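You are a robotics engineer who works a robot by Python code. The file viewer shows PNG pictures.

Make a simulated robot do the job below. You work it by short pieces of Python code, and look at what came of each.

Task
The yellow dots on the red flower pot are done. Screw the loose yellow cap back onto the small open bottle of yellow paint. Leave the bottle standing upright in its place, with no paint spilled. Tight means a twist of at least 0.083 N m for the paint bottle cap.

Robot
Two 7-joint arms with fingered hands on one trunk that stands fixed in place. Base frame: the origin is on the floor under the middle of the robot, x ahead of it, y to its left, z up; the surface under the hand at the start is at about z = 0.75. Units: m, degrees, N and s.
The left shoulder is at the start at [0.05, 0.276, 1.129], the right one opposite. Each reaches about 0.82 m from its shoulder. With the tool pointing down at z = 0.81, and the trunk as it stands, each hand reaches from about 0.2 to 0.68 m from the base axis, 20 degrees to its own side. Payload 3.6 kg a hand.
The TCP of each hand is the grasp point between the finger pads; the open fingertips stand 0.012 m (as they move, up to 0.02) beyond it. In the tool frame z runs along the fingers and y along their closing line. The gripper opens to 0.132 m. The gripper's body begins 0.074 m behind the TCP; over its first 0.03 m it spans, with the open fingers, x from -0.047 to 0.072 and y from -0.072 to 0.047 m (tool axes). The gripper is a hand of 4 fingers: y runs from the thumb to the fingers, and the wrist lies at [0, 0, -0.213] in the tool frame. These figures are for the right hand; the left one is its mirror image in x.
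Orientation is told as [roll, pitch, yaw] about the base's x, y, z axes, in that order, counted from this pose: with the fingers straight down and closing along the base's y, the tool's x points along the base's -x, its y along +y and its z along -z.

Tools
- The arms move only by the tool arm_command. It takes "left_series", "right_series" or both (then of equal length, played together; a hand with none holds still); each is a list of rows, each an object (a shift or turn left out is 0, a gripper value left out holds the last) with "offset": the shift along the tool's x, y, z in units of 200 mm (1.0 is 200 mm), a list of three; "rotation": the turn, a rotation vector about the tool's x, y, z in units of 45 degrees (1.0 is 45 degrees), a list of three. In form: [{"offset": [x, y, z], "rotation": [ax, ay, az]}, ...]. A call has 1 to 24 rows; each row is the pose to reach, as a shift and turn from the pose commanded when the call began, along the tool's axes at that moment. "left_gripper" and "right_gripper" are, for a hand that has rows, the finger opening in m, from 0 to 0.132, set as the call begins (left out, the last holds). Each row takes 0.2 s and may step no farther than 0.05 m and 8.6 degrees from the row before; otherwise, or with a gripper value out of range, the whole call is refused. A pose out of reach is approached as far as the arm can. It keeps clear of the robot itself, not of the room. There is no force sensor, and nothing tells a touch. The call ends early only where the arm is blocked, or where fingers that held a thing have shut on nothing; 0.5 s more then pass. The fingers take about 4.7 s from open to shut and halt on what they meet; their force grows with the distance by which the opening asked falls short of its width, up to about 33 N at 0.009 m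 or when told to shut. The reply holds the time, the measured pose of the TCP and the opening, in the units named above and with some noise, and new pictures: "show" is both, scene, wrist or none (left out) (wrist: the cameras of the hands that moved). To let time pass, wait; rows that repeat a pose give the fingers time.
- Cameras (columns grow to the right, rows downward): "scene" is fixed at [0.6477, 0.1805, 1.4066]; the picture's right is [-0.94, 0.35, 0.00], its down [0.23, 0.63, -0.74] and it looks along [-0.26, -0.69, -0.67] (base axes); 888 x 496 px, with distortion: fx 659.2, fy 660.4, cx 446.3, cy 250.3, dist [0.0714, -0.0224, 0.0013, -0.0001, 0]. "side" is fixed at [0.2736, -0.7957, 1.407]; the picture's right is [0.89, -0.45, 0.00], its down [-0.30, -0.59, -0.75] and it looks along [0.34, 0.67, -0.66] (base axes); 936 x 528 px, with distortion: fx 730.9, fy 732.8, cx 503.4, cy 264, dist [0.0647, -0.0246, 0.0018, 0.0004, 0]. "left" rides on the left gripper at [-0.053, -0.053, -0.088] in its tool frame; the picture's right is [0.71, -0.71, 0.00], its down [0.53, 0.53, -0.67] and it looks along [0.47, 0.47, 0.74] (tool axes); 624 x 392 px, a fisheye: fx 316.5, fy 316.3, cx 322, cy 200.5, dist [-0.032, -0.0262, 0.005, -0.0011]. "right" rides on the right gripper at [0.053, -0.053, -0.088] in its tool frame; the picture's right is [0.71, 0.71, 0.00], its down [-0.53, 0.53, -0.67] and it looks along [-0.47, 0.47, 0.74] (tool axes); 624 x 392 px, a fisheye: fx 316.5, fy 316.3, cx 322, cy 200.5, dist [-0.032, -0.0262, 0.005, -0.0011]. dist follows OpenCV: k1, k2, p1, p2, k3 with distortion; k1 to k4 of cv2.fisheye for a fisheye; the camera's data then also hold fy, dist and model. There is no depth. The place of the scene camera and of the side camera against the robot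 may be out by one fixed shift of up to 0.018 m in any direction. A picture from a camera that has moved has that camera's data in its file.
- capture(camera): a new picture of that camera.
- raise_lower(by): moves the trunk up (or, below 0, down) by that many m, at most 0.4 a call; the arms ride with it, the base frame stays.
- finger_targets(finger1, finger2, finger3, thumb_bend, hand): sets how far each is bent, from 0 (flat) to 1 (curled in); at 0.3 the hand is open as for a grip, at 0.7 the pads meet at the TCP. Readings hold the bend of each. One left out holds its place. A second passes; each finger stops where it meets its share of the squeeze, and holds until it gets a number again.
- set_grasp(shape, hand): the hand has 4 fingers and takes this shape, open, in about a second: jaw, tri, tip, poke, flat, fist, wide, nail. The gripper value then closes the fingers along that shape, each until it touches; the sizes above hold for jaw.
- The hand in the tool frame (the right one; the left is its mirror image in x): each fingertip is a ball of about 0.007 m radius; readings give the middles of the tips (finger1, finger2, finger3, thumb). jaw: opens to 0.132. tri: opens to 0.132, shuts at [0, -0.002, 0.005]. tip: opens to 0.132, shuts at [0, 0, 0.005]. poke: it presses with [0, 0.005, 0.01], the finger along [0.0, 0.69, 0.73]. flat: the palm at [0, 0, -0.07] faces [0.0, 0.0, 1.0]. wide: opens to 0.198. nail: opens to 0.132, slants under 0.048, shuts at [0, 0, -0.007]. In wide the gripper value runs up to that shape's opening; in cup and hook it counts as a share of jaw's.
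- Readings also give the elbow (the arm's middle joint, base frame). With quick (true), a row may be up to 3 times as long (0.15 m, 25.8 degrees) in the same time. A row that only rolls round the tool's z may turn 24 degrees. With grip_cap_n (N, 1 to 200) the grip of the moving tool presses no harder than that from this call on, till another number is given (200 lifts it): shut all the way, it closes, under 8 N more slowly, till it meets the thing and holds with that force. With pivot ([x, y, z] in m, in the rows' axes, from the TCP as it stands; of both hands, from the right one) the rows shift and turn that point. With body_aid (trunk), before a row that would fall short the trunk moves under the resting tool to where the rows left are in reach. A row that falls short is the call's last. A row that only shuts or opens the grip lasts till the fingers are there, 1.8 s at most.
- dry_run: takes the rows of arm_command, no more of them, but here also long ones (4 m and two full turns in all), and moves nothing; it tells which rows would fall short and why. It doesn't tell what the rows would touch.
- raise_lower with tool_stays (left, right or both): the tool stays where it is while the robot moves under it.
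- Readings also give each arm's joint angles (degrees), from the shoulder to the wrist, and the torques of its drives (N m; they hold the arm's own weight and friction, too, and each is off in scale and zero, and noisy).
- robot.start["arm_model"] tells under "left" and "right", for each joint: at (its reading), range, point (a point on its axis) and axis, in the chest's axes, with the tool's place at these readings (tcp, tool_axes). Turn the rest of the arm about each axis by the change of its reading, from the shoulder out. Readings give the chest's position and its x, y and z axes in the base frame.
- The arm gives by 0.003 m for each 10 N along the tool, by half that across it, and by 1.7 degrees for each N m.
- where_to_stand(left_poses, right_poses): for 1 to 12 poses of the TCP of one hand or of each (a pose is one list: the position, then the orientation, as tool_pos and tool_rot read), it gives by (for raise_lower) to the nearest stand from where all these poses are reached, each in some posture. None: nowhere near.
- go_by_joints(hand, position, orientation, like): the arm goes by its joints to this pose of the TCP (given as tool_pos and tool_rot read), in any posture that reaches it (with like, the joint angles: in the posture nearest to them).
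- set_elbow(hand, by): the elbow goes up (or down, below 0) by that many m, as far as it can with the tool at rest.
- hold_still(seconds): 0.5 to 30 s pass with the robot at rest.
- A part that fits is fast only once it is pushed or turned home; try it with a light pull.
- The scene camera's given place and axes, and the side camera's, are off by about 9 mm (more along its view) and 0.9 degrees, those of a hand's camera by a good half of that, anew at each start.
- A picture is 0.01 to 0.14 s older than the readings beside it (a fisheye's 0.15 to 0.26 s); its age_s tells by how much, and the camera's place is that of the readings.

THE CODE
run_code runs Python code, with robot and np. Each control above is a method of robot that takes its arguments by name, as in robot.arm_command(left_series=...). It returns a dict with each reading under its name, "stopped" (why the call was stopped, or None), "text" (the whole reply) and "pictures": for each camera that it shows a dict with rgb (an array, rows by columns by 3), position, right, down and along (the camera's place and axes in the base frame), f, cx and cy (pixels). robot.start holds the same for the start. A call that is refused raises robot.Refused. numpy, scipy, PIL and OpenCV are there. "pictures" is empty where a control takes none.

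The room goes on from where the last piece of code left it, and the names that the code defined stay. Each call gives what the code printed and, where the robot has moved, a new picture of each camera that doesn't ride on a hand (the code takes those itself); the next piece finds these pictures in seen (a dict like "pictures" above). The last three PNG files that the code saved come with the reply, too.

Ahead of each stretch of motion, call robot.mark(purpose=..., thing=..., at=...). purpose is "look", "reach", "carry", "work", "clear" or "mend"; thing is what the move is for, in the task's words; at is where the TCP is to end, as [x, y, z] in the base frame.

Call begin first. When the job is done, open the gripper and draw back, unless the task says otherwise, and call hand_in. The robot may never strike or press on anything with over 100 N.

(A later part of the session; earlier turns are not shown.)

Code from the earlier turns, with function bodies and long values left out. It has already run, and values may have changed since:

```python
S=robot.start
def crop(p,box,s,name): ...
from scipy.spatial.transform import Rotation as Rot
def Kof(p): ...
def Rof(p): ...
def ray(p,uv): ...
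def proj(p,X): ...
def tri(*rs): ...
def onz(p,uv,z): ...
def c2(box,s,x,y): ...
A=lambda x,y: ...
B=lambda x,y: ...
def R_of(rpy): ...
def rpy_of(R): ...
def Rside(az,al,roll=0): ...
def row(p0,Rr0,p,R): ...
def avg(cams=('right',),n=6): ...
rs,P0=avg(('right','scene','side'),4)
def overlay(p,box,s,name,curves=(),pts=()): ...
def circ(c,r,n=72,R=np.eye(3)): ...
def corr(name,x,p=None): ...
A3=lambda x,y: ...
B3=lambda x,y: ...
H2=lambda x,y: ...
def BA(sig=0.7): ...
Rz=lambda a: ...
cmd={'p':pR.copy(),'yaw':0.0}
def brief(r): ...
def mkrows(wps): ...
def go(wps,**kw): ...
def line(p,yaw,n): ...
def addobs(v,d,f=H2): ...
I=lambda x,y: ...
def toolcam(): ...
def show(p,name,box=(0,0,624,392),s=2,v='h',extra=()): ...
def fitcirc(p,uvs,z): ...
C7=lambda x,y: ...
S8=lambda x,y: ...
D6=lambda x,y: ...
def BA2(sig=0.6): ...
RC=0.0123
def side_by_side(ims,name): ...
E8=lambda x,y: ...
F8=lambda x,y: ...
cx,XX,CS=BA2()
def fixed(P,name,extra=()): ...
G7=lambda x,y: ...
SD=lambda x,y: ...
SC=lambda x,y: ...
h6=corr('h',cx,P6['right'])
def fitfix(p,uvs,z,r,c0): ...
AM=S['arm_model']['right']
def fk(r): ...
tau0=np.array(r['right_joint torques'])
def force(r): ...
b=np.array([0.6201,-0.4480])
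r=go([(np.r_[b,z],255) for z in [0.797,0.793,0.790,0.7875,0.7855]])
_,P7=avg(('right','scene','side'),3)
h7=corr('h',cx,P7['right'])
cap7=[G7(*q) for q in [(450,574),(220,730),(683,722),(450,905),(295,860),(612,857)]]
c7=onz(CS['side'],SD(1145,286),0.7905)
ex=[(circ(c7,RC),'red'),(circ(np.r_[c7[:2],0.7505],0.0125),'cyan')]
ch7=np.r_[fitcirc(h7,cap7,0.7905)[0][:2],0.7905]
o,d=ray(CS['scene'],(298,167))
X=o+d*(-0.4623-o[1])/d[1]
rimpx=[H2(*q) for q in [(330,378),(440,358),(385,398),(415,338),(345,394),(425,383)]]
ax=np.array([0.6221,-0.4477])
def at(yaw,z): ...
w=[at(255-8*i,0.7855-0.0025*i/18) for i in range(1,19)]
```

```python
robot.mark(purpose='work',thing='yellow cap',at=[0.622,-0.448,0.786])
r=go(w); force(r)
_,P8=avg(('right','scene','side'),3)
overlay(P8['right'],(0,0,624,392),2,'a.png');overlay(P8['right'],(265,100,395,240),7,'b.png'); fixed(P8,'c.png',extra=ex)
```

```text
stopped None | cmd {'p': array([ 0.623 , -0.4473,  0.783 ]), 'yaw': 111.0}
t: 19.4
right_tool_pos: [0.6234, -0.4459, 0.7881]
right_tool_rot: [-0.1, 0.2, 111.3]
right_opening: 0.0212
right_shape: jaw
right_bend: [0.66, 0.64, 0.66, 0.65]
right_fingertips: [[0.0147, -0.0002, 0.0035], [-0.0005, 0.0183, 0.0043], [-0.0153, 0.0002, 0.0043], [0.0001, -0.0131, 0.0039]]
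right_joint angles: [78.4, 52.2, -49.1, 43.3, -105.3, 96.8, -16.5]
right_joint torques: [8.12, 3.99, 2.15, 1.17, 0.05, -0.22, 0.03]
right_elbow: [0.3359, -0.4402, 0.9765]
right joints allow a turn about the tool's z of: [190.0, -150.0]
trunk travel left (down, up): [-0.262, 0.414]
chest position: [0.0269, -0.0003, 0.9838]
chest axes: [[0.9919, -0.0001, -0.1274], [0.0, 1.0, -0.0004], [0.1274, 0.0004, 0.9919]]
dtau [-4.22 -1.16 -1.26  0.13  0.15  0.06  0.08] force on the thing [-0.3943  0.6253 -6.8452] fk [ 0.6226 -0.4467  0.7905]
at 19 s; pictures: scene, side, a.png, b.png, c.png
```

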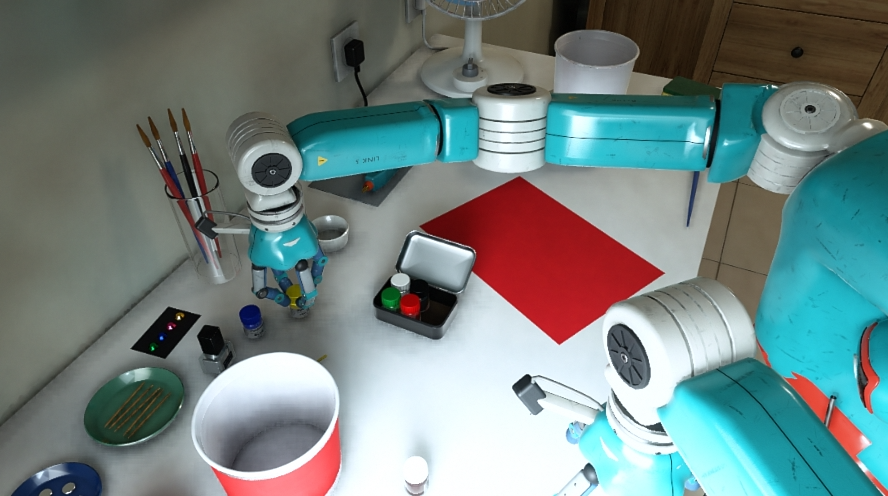

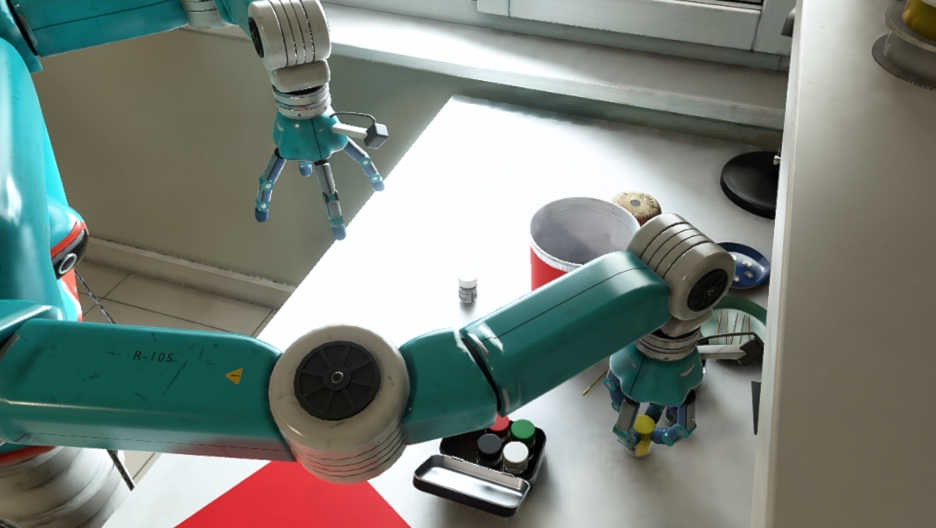

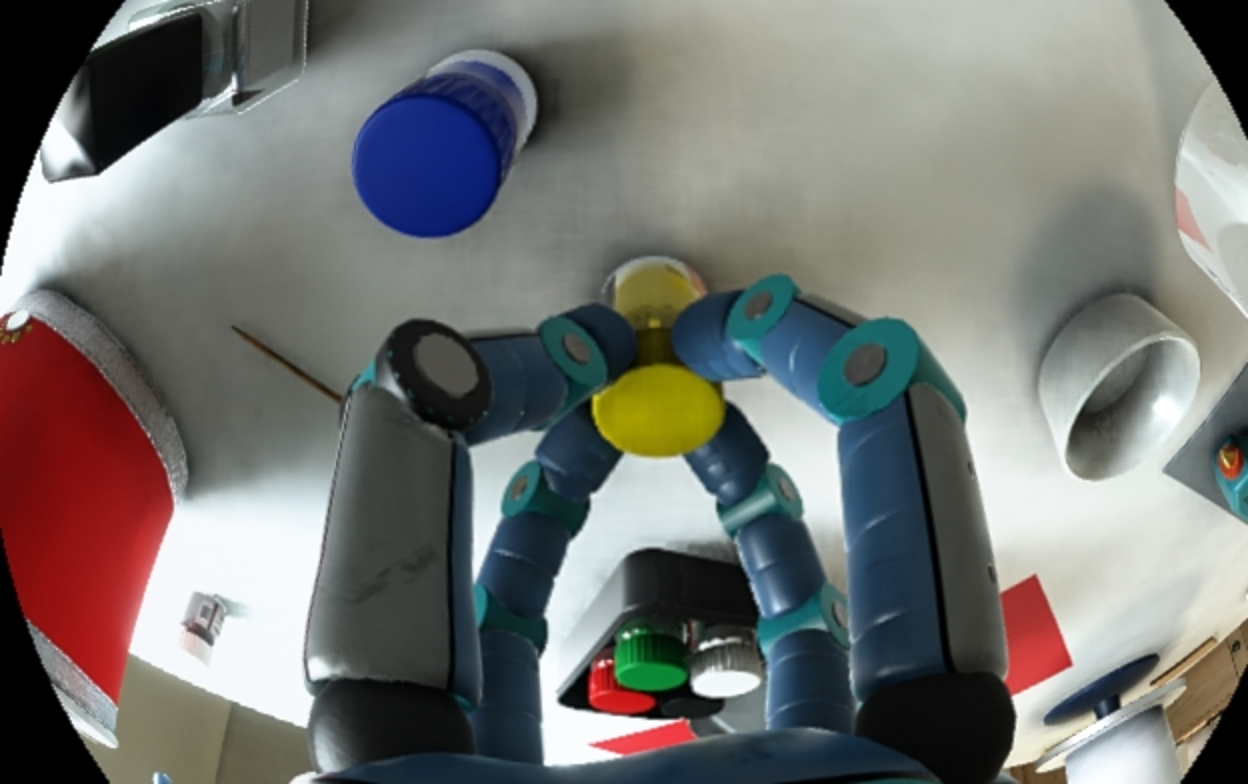

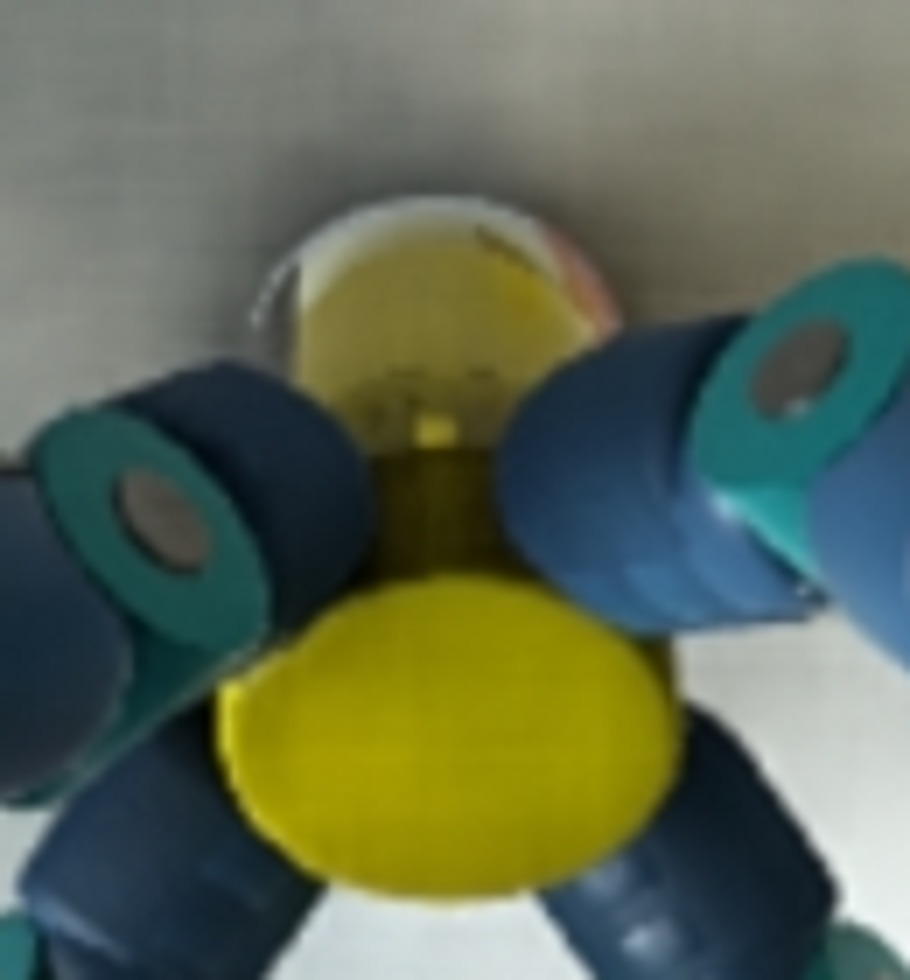

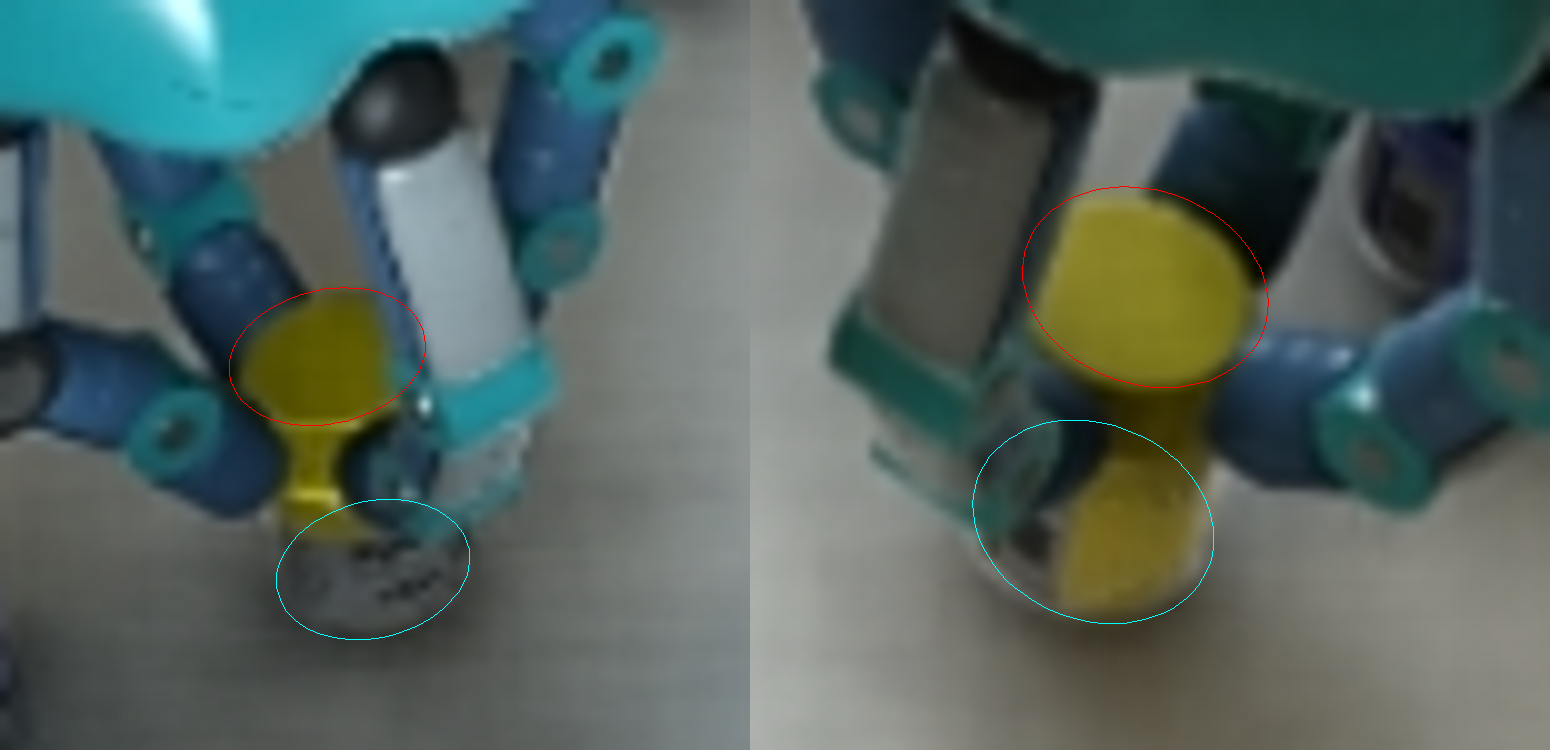

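```python
axT=np.array([0.6221,-0.4473])
def at(yaw,z):
    y=np.radians(yaw); return (np.r_[axT-0.0018*np.array([-np.sin(y),np.cos(y)])-np.array([0.05,0.18])*max(0,0.788-z),z],yaw)
w=[at(111-90*t,0.783-0.005*min(1,t*3)-0.001*t) for t in np.linspace(0,1,12)[1:]]
print(w[0],w[-1])
r=go(w); force(r)
_,P9=avg(('right','scene','side'),3)
overlay(P9['right'],(265,100,395,240),7,'b.png'); fixed(P9,'c.png',extra=ex)
```

```text
(array([ 0.6235, -0.4481,  0.7815]), np.float64(102.81818181818181)) (array([ 0.6222, -0.451 ,  0.777 ]), np.float64(21.0))
stopped None | cmd {'p': array([ 0.6222, -0.451 ,  0.777 ]), 'yaw': 21.0}
t: 22.1
right_tool_pos: [0.622, -0.4496, 0.7862]
right_tool_rot: [-0.3, -0.3, 21.1]
right_opening: 0.0213
right_shape: jaw
right_bend: [0.66, 0.64, 0.66, 0.65]
right_fingertips: [[0.0147, -0.0002, 0.0035], [-0.0005, 0.0183, 0.0043], [-0.0153, 0.0002, 0.0043], [0.0001, -0.0131, 0.0039]]
right_joint angles: [76.2, 50.8, -42.1, 42.9, -111.3, 98.7, 72.3]
right_joint torques: [6.3, 2.07, 0.83, 0.67, -0.24, -0.72, 0.03]
right_elbow: [0.3335, -0.4381, 0.966]
right joints allow a turn about the tool's z of: [100.0, -240.0]
trunk travel left (down, up): [-0.262, 0.414]
chest position: [0.0268, 0.0007, 0.9834]
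chest axes: [[0.992, -0.0001, -0.1261], [0.0, 1.0, -0.0009], [0.1261, 0.0009, 0.992]]
dtau [-6.04 -3.08 -2.58 -0.37 -0.14 -0.44  0.08] force on the thing [  2.2465  -0.0862 -12.3472] fk [ 0.622  -0.4501  0.7879]
at 22 s; pictures: scene, side, b.png, c.png
```

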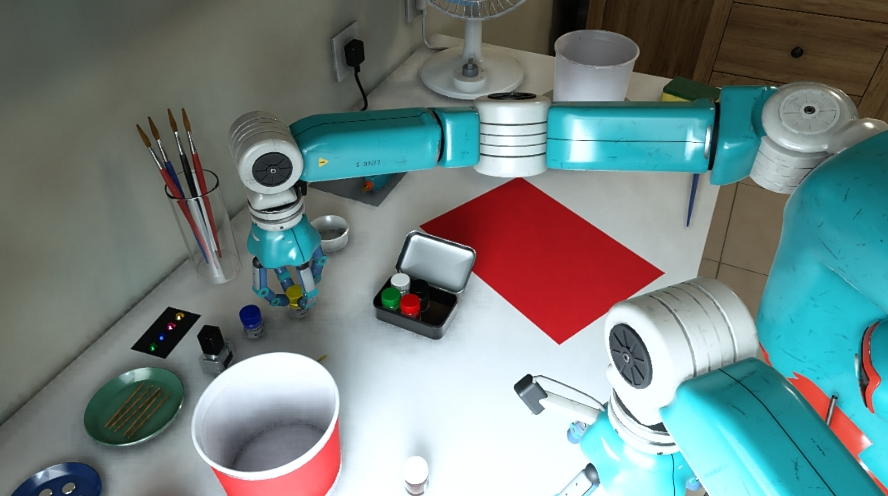

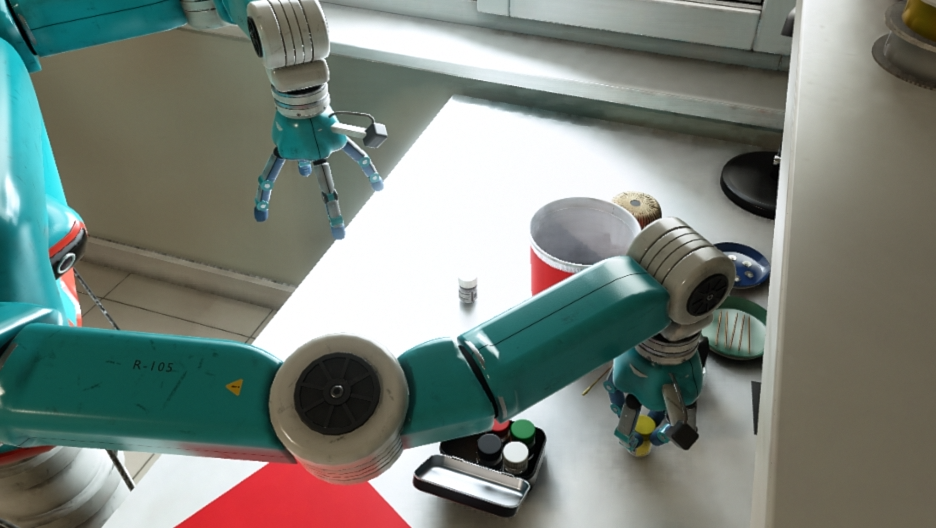

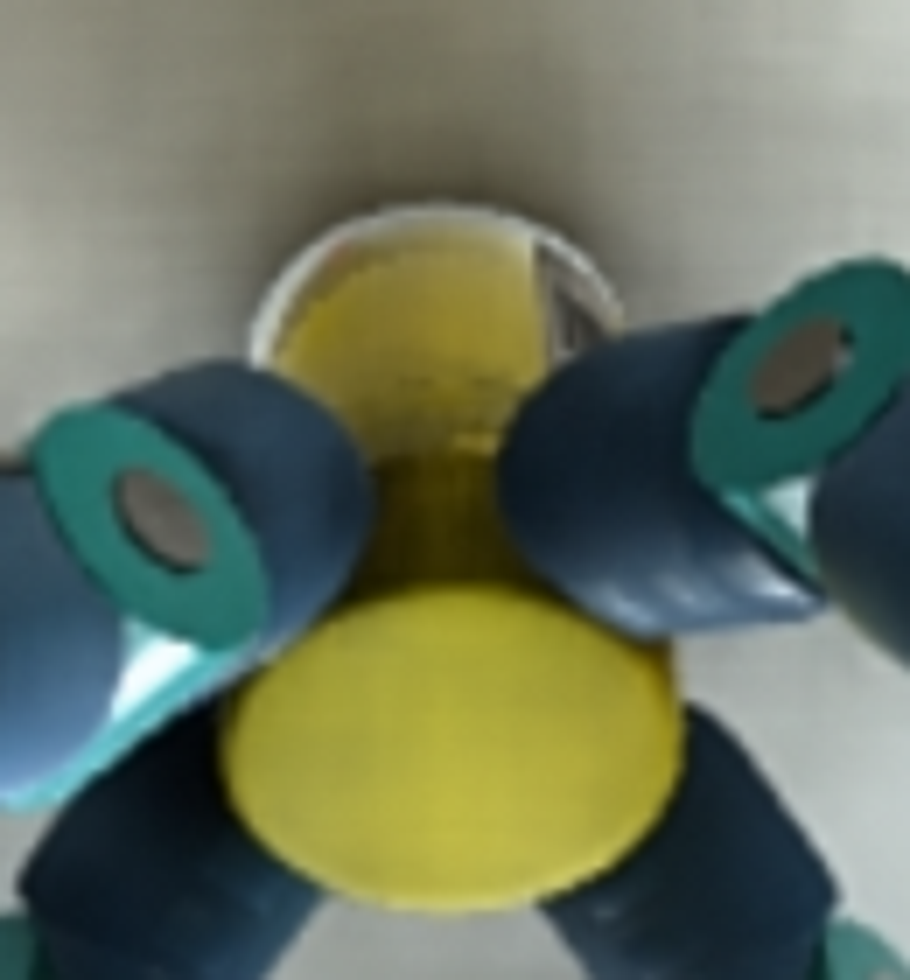

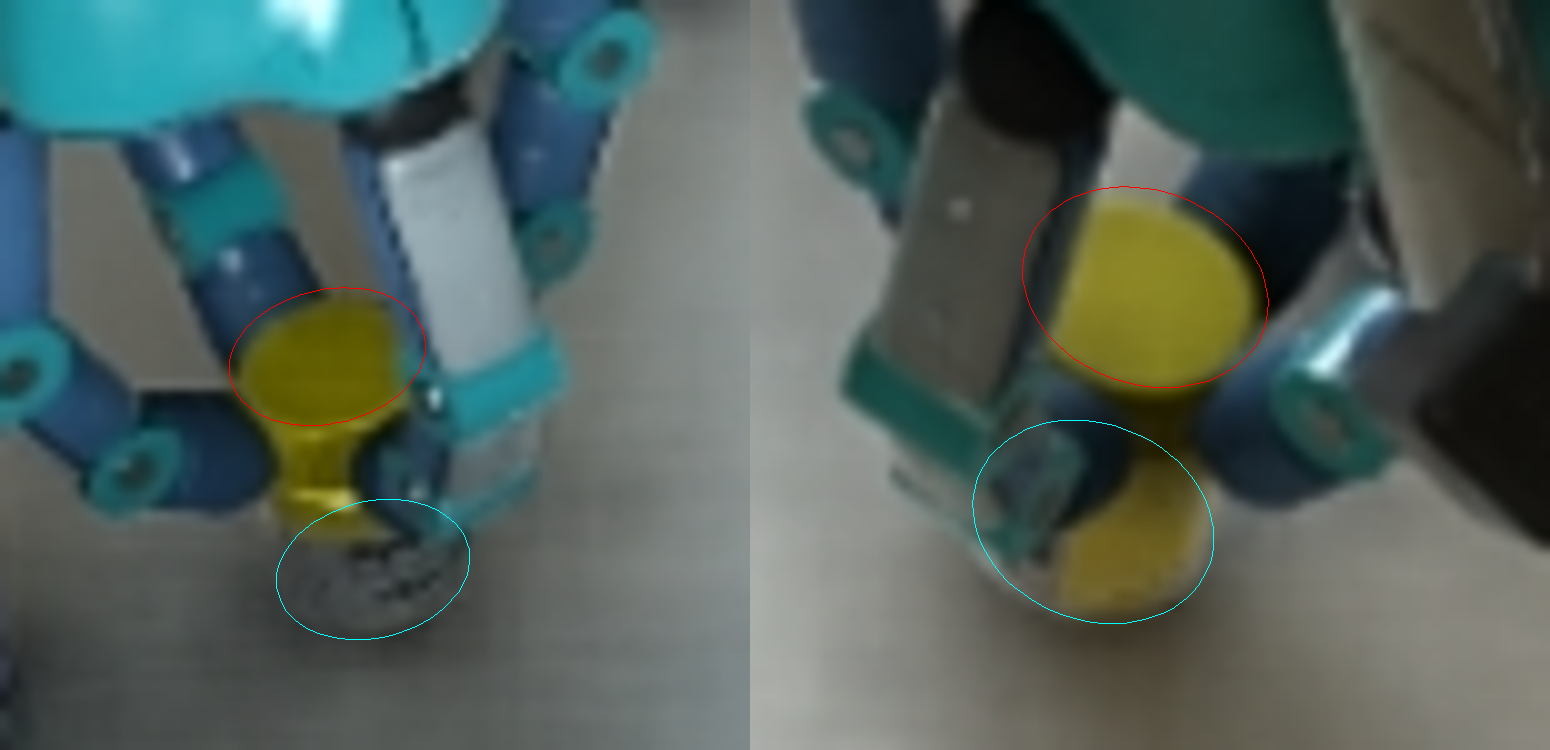

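```python
axT=np.array([0.6218,-0.4471])
w=[at(21-48*t,0.777-0.004*min(1,t*2)-0.0005*t) for t in np.linspace(0,1,7)[1:]]
r=go(w); force(r)
_,P10=avg(('right','scene','side'),3)
overlay(P10['right'],(265,100,395,240),7,'b.png'); fixed(P10,'c.png',extra=ex)
```

```text
stopped None | cmd {'p': array([ 0.6202, -0.4515,  0.7725]), 'yaw': -27.0}
t: 23.7
right_tool_pos: [0.6192, -0.4501, 0.7867]
right_tool_rot: [0.7, -0.5, -26.8]
right_opening: 0.0219
right_shape: jaw
right_bend: [0.66, 0.64, 0.66, 0.65]
right_fingertips: [[0.0147, -0.0002, 0.0035], [-0.0005, 0.0183, 0.0043], [-0.0147, 0.0001, 0.0029], [0.0003, -0.0135, 0.003]]
right_joint angles: [74.7, 50.9, -39.2, 44.5, -112.8, 99.3, 120.5]
right_joint torques: [3.19, 0.68, 0.07, 0.26, 0.04, -0.39, 0.01]
right_elbow: [0.332, -0.4467, 0.9601]
right joints allow a turn about the tool's z of: [50.0, -290.0]
trunk travel left (down, up): [-0.262, 0.414]
chest position: [0.0263, 0.0008, 0.9835]
chest axes: [[0.9921, -0.0001, -0.1256], [0.0, 1.0, -0.001], [0.1256, 0.001, 0.9921]]
dtau [-9.15 -4.47 -3.34 -0.78  0.14 -0.11  0.06] force on the thing [  0.7414   1.1797 -17.0503] fk [ 0.62   -0.45    0.7873]
at 24 s; pictures: scene, side, b.png, c.png
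```

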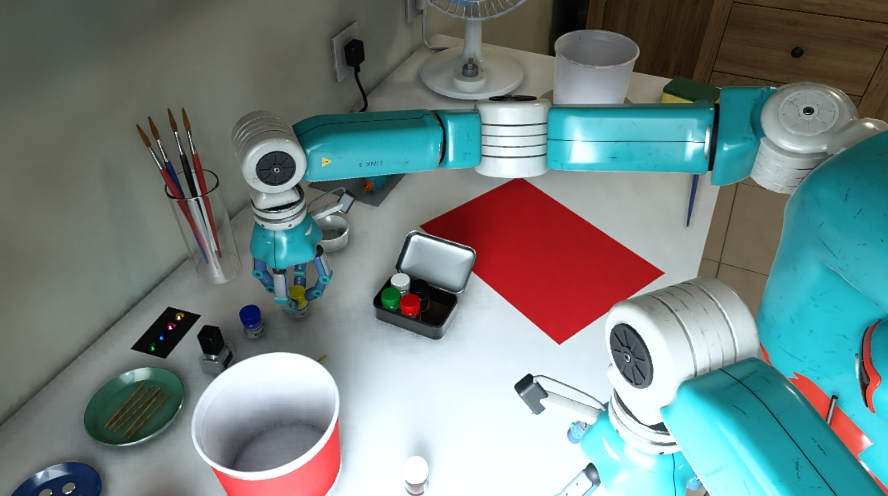

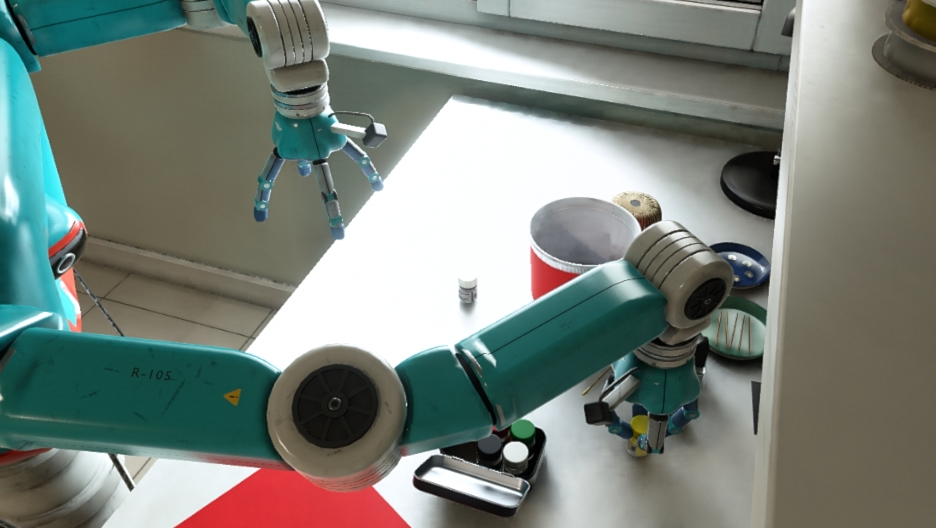

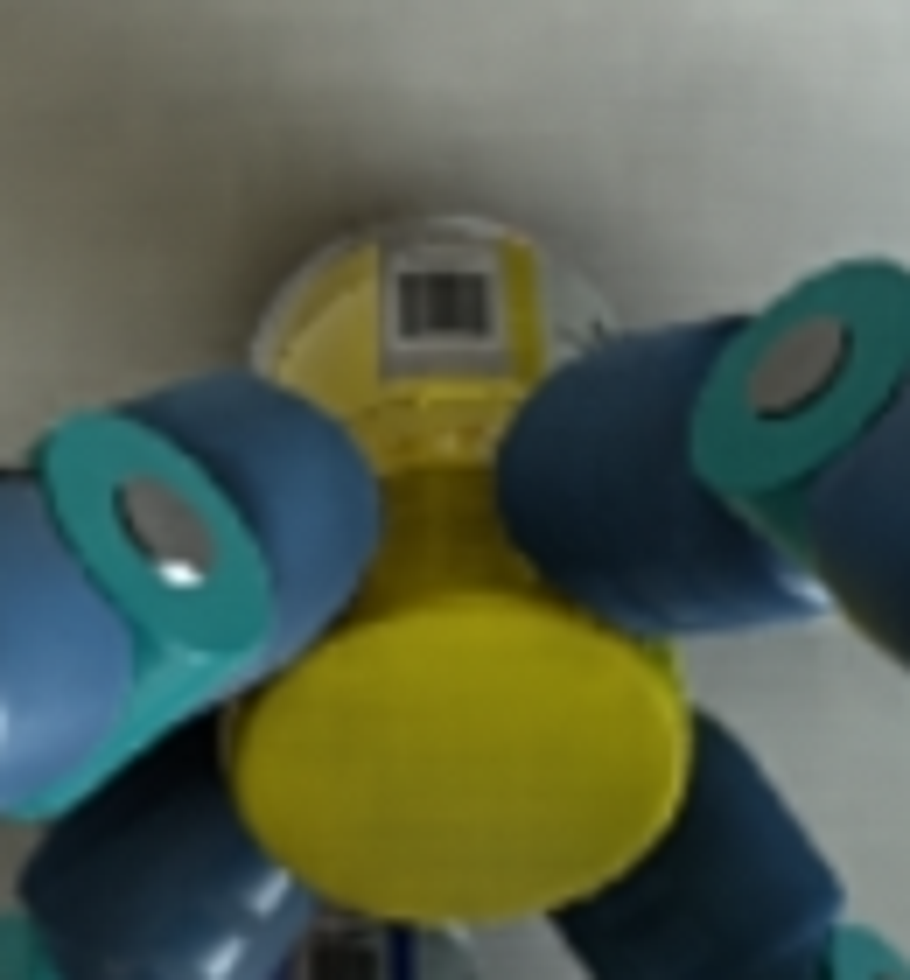

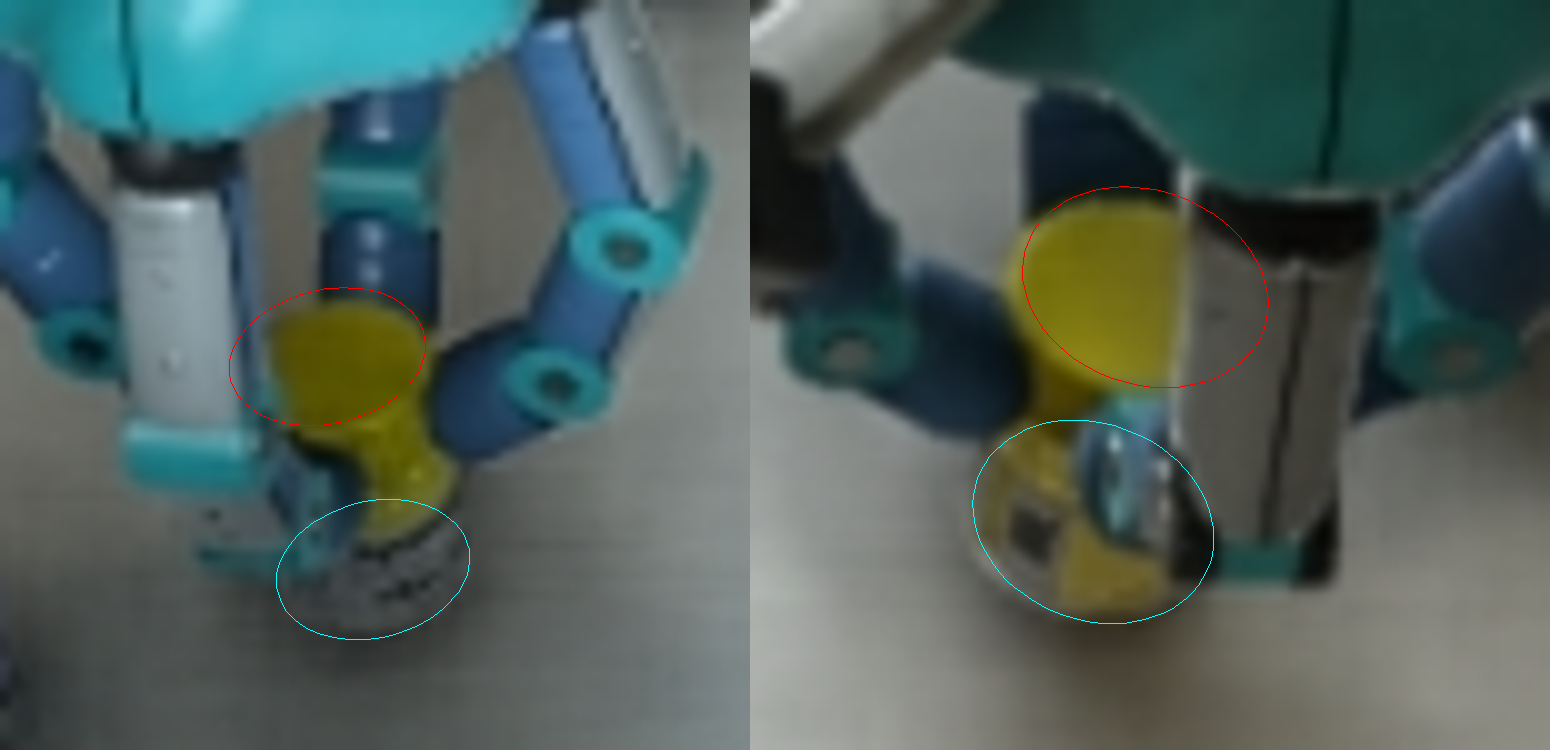

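```python
axT=np.array([0.6224,-0.4470])
w=[at(-27-45*t,0.7725-0.001*t) for t in np.linspace(0,1,7)[1:]]
print(robot.dry_run(right_series=mkrows(w))['text'])
r=go(w); force(r)
_,P11=avg(('right','scene','side'),3)
overlay(P11['right'],(265,100,395,240),7,'b.png'); fixed(P11,'c.png',extra=ex)
```

```text
every row is in reach
right fingertips at the last pose, as now bent (base frame): [[0.615, -0.436, 0.767], [0.637, -0.444, 0.767], [0.624, -0.464, 0.768], [0.607, -0.454, 0.768]]
stopped None | cmd {'p': array([ 0.6199, -0.4505,  0.7715]), 'yaw': -72.0}
t: 25.2
right_tool_pos: [0.6196, -0.4488, 0.7847]
right_tool_rot: [0.6, -0.4, -71.6]
right_opening: 0.0219
right_shape: jaw
right_bend: [0.66, 0.64, 0.66, 0.65]
right_fingertips: [[0.0147, -0.0002, 0.0035], [-0.0005, 0.0183, 0.0043], [-0.0147, 0.0001, 0.0029], [0.0003, -0.0135, 0.003]]
right_joint angles: [72.9, 49.2, -33.5, 45.2, -118.2, 101.2, 165.0]
right_joint torques: [3.17, 0.67, 0.23, -0.28, -0.3, -0.82, 0.02]
right_elbow: [0.3305, -0.438, 0.9512]
right joints allow a turn about the tool's z of: [10.0, -340.0]
trunk travel left (down, up): [-0.262, 0.414]
chest position: [0.0248, 0.0006, 0.9851]
chest axes: [[0.9923, -0.0002, -0.1242], [0.0, 1.0, -0.0014], [0.1242, 0.0014, 0.9923]]
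dtau [-9.17 -4.48 -3.18 -1.32 -0.2  -0.54  0.07] force on the thing [  2.9396  -0.2185 -17.6364] fk [ 0.6181 -0.4489  0.7866]
at 25 s; pictures: scene, side, b.png, c.png
```

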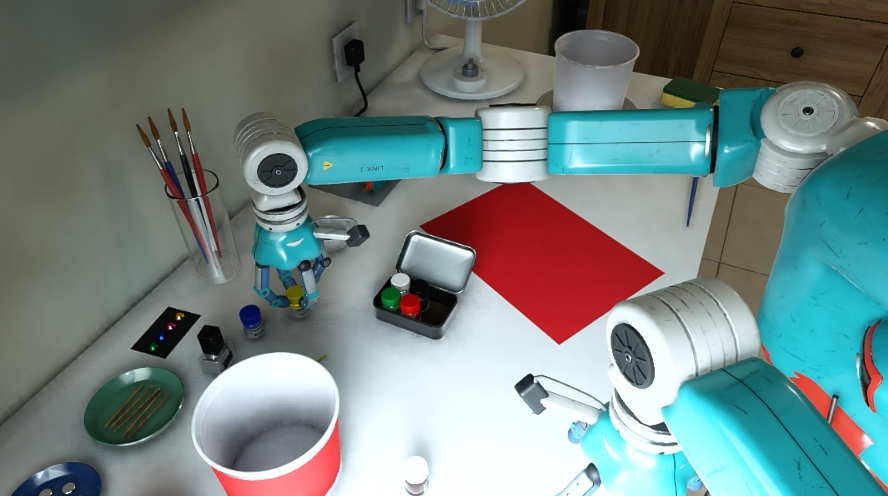

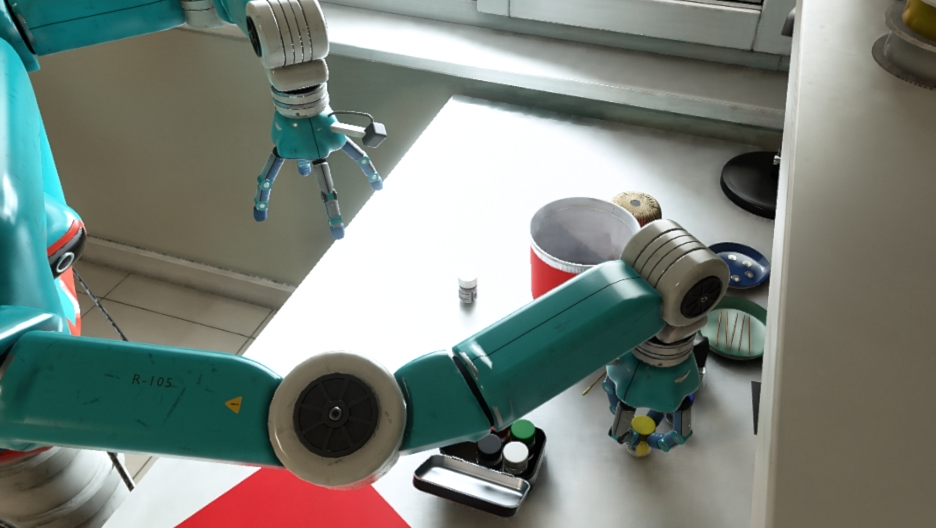

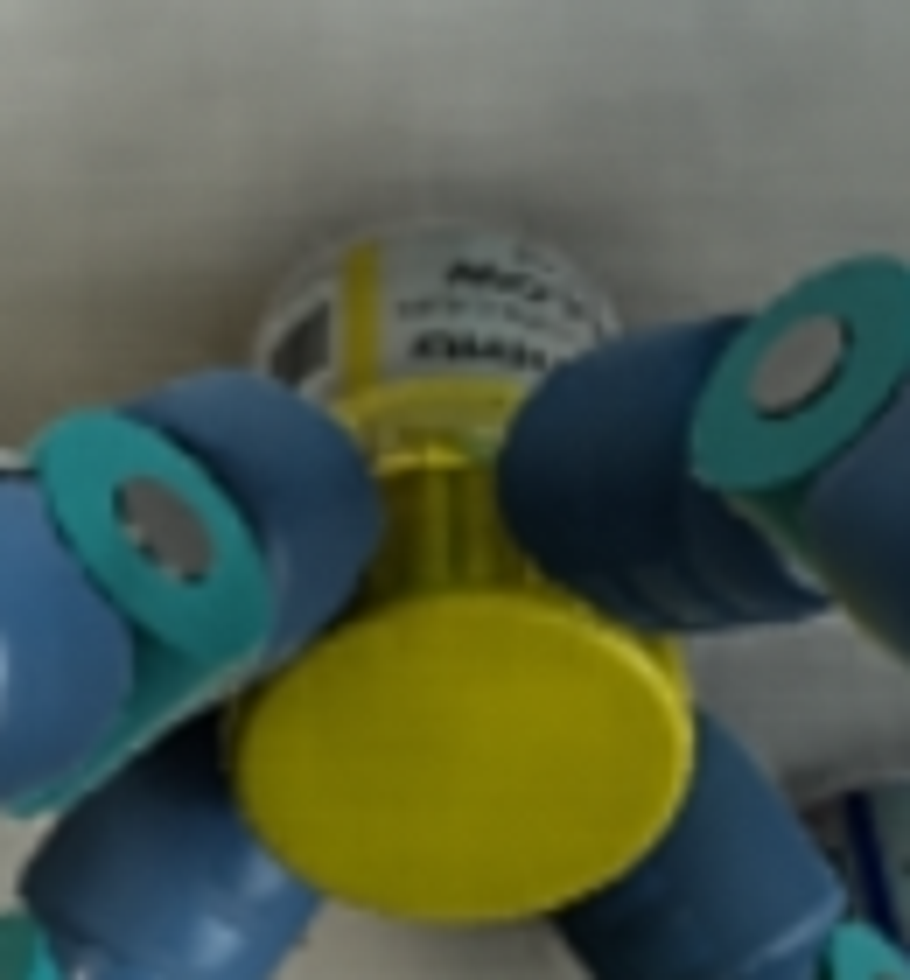

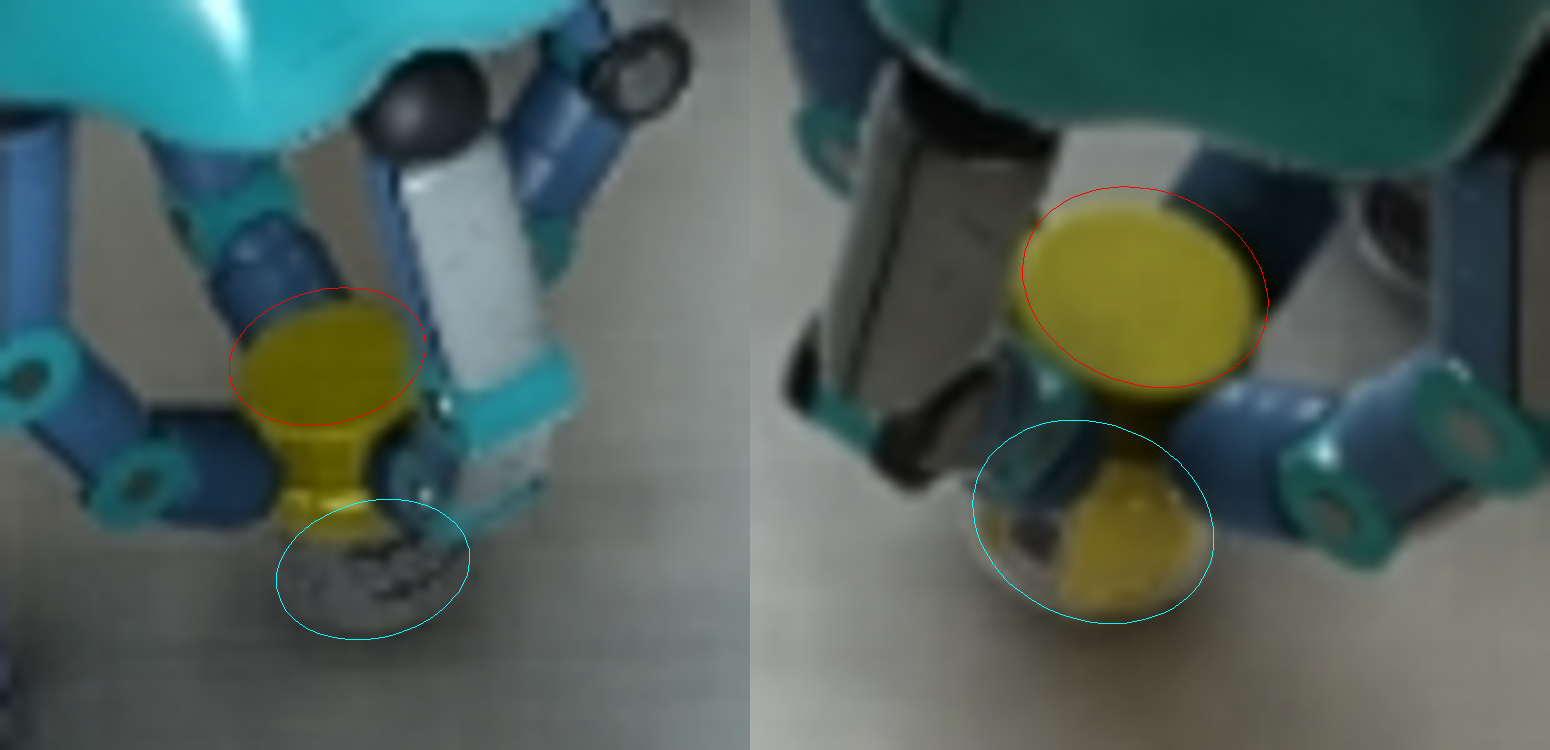

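```python
h8=corr('h',cx,P8['right'])
bl=[H2(*q) for q in [(352,165),(428,238),(502,165),(428,95),(375,115),(482,118),(375,217),(480,216)]]
for z in [0.786,0.788,0.790]: print('blue',z,fitcirc(h8,bl,z))
gr=[H2(*q) for q in [(369,192),(410,234),(454,190),(412,149),(381,163),(441,160),(381,222),(441,221)]]
print('green',fitcirc(CS['h2'],gr,XX['green'][2]))
print('now',tri(ray(CS['scene'],SC(337,368)),ray(CS['side'],SD(1134,302))))
h11=corr('h',cx,P11['right'])
cap11=[G7(*q) for q in [(465,590),(232,760),(696,740),(465,927),(305,880),(622,878)]]
for z in [0.786,0.787,0.788]: print(z,fitcirc(h11,cap11,z))
side_by_side([overlay(P11['scene'],(230,275,330,345),10,None),overlay(P0['side'],(620,380,705,465),9,None)],'a.png')
```

```text
blue 0.786 (array([ 0.6805, -0.435 ,  0.0126]), np.float64(0.0003341710438034759))
blue 0.788 (array([ 0.6809, -0.436 ,  0.0123]), np.float64(0.00032685423085261796))
blue 0.79 (array([ 0.6812, -0.4369,  0.012 ]), np.float64(0.0003195374178952305))
green (array([ 0.5081, -0.3991,  0.0126]), np.float64(0.0006925190934203365))
now (array([ 0.6214, -0.4474,  0.7881]), [1.9666510051863563e-05, 1.9666510051829817e-05])
0.786 (array([ 0.6227, -0.4483,  0.0126]), np.float64(0.00014574588719723156))
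0.787 (array([ 0.6218, -0.4479,  0.0125]), np.float64(0.00014406047742152213))
0.788 (array([ 0.6209, -0.4475,  0.0123]), np.float64(0.0001423750676280023))
at 25 s; pictures: a.png
```

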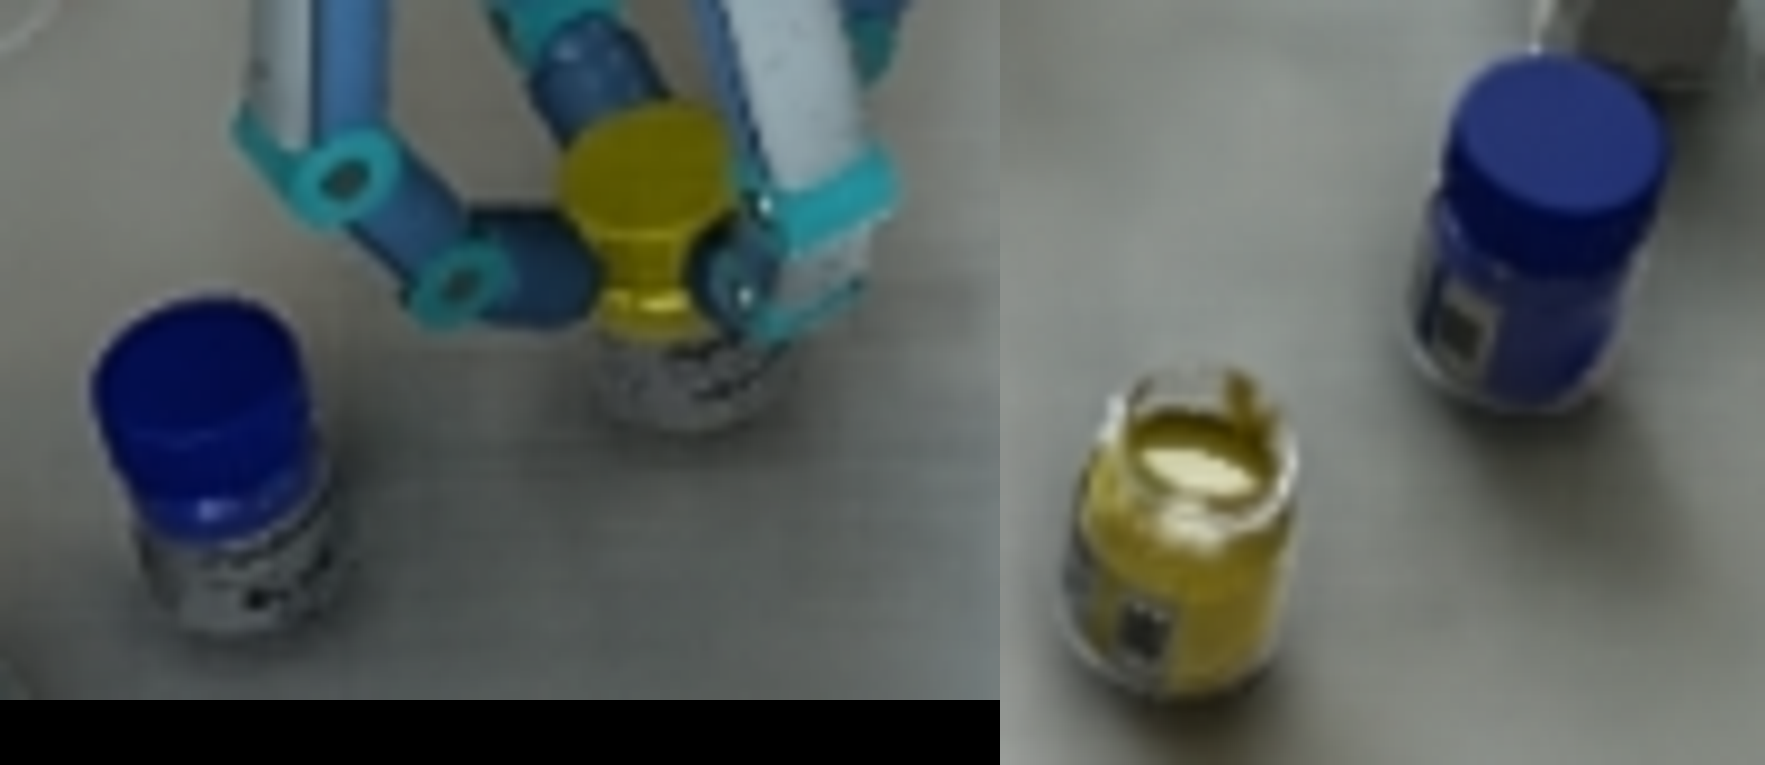

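```python
r=go([at(-72,z) for z in [0.777,0.783,0.7865]]); force(r)
cen=np.array([0.6216,-0.4477,0.7895])
r=go([(cmd['p'].copy(),-72)],right_gripper=0.035)
if r['right_opening']>0.031:
    r=go([(cen,-66)]+[(cen,-66+23.4*i) for i in range(1,11)]); force(r)
_,P12=avg(('right','scene','side'),3)
overlay(P12['right'],(265,100,395,240),7,'b.png'); fixed(P12,'c.png',extra=ex)
```

```text
stopped None | cmd {'p': array([ 0.6206, -0.4478,  0.7865]), 'yaw': -72.0}
t: 26.1
right_tool_pos: [0.62, -0.4482, 0.7861]
right_tool_rot: [0.2, -0.1, -72.2]
right_opening: 0.0219
right_shape: jaw
right_bend: [0.66, 0.64, 0.66, 0.65]
right_fingertips: [[0.0147, -0.0002, 0.0035], [-0.0005, 0.0183, 0.0043], [-0.0147, -0.0009, 0.0043], [0.0003, -0.0135, 0.003]]
right_joint angles: [73.6, 49.2, -33.7, 44.9, -118.1, 102.0, 165.6]
right_joint torques: [11.5, 4.55, 2.41, 2.17, -0.03, -0.19, 0.0]
right_elbow: [0.3317, -0.4363, 0.9547]
right joints allow a turn about the tool's z of: [10.0, -340.0]
trunk travel left (down, up): [-0.262, 0.414]
chest position: [0.028, 0.0003, 0.9849]
chest axes: [[0.9919, 0.0, -0.1269], [0.0, 1.0, 0.0], [0.1269, 0.0, 0.9919]]
dtau [-0.84 -0.6  -1.    1.13  0.07  0.09  0.05] force on the thing [-0.3962  0.767  -1.3325] fk [ 0.6201 -0.448   0.7894]
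stopped None | cmd {'p': array([ 0.6206, -0.4478,  0.7865]), 'yaw': -72.0}
t: 27.5
right_tool_pos: [0.6202, -0.4477, 0.7859]
right_tool_rot: [-0.1, 0.1, -72.2]
right_opening: 0.0344
right_shape: jaw
right_bend: [0.6, 0.6, 0.59, 0.59]
right_fingertips: [[0.0243, -0.001, 0.0053], [-0.0006, 0.0241, 0.0051], [-0.0236, 0.0, 0.0053], [0.0001, -0.0241, 0.005]]
right_joint angles: [73.5, 49.0, -33.8, 44.8, -118.1, 102.0, 165.6]
right_joint torques: [12.33, 6.03, 3.24, 2.95, -0.02, -0.24, -0.03]
right_elbow: [0.334, -0.4382, 0.9548]
right joints allow a turn about the tool's z of: [10.0, -340.0]
trunk travel left (down, up): [-0.262, 0.414]
chest position: [0.0282, 0.0003, 0.985]
chest axes: [[0.9919, 0.0, -0.1271], [0.0, 1.0, 0.0], [0.1271, 0.0, 0.9919]]
stopped None | cmd {'p': array([ 0.6216, -0.4477,  0.7895]), 'yaw': 168.0}
t: 30.2
right_tool_pos: [0.6212, -0.4459, 0.7888]
right_tool_rot: [0.2, 0.0, 168.2]
right_opening: 0.0349
right_shape: jaw
right_bend: [0.6, 0.6, 0.59, 0.59]
right_fingertips: [[0.0243, -0.001, 0.0053], [-0.0006, 0.0241, 0.0051], [-0.0236, 0.0, 0.0053], [0.0001, -0.0241, 0.005]]
right_joint angles: [78.8, 53.1, -51.1, 44.3, -103.5, 96.6, -72.7]
right_joint torques: [12.4, 5.17, 3.41, 1.16, -0.04, -0.22, -0.01]
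right_elbow: [0.3315, -0.4434, 0.9771]
right joints allow a turn about the tool's z of: [250.0, -100.0]
trunk travel left (down, up): [-0.262, 0.414]
chest position: [0.0286, -0.0004, 0.9847]
chest axes: [[0.9918, 0.0, -0.128], [0.0, 1.0, 0.0], [0.128, 0.0, 0.9918]]
dtau [0.06 0.02 0.   0.12 0.06 0.06 0.04] force on the thing [-0.3205  0.2404  0.2104] fk [ 0.6217 -0.4471  0.7923]
at 30 s; pictures: scene, side, b.png, c.png
```

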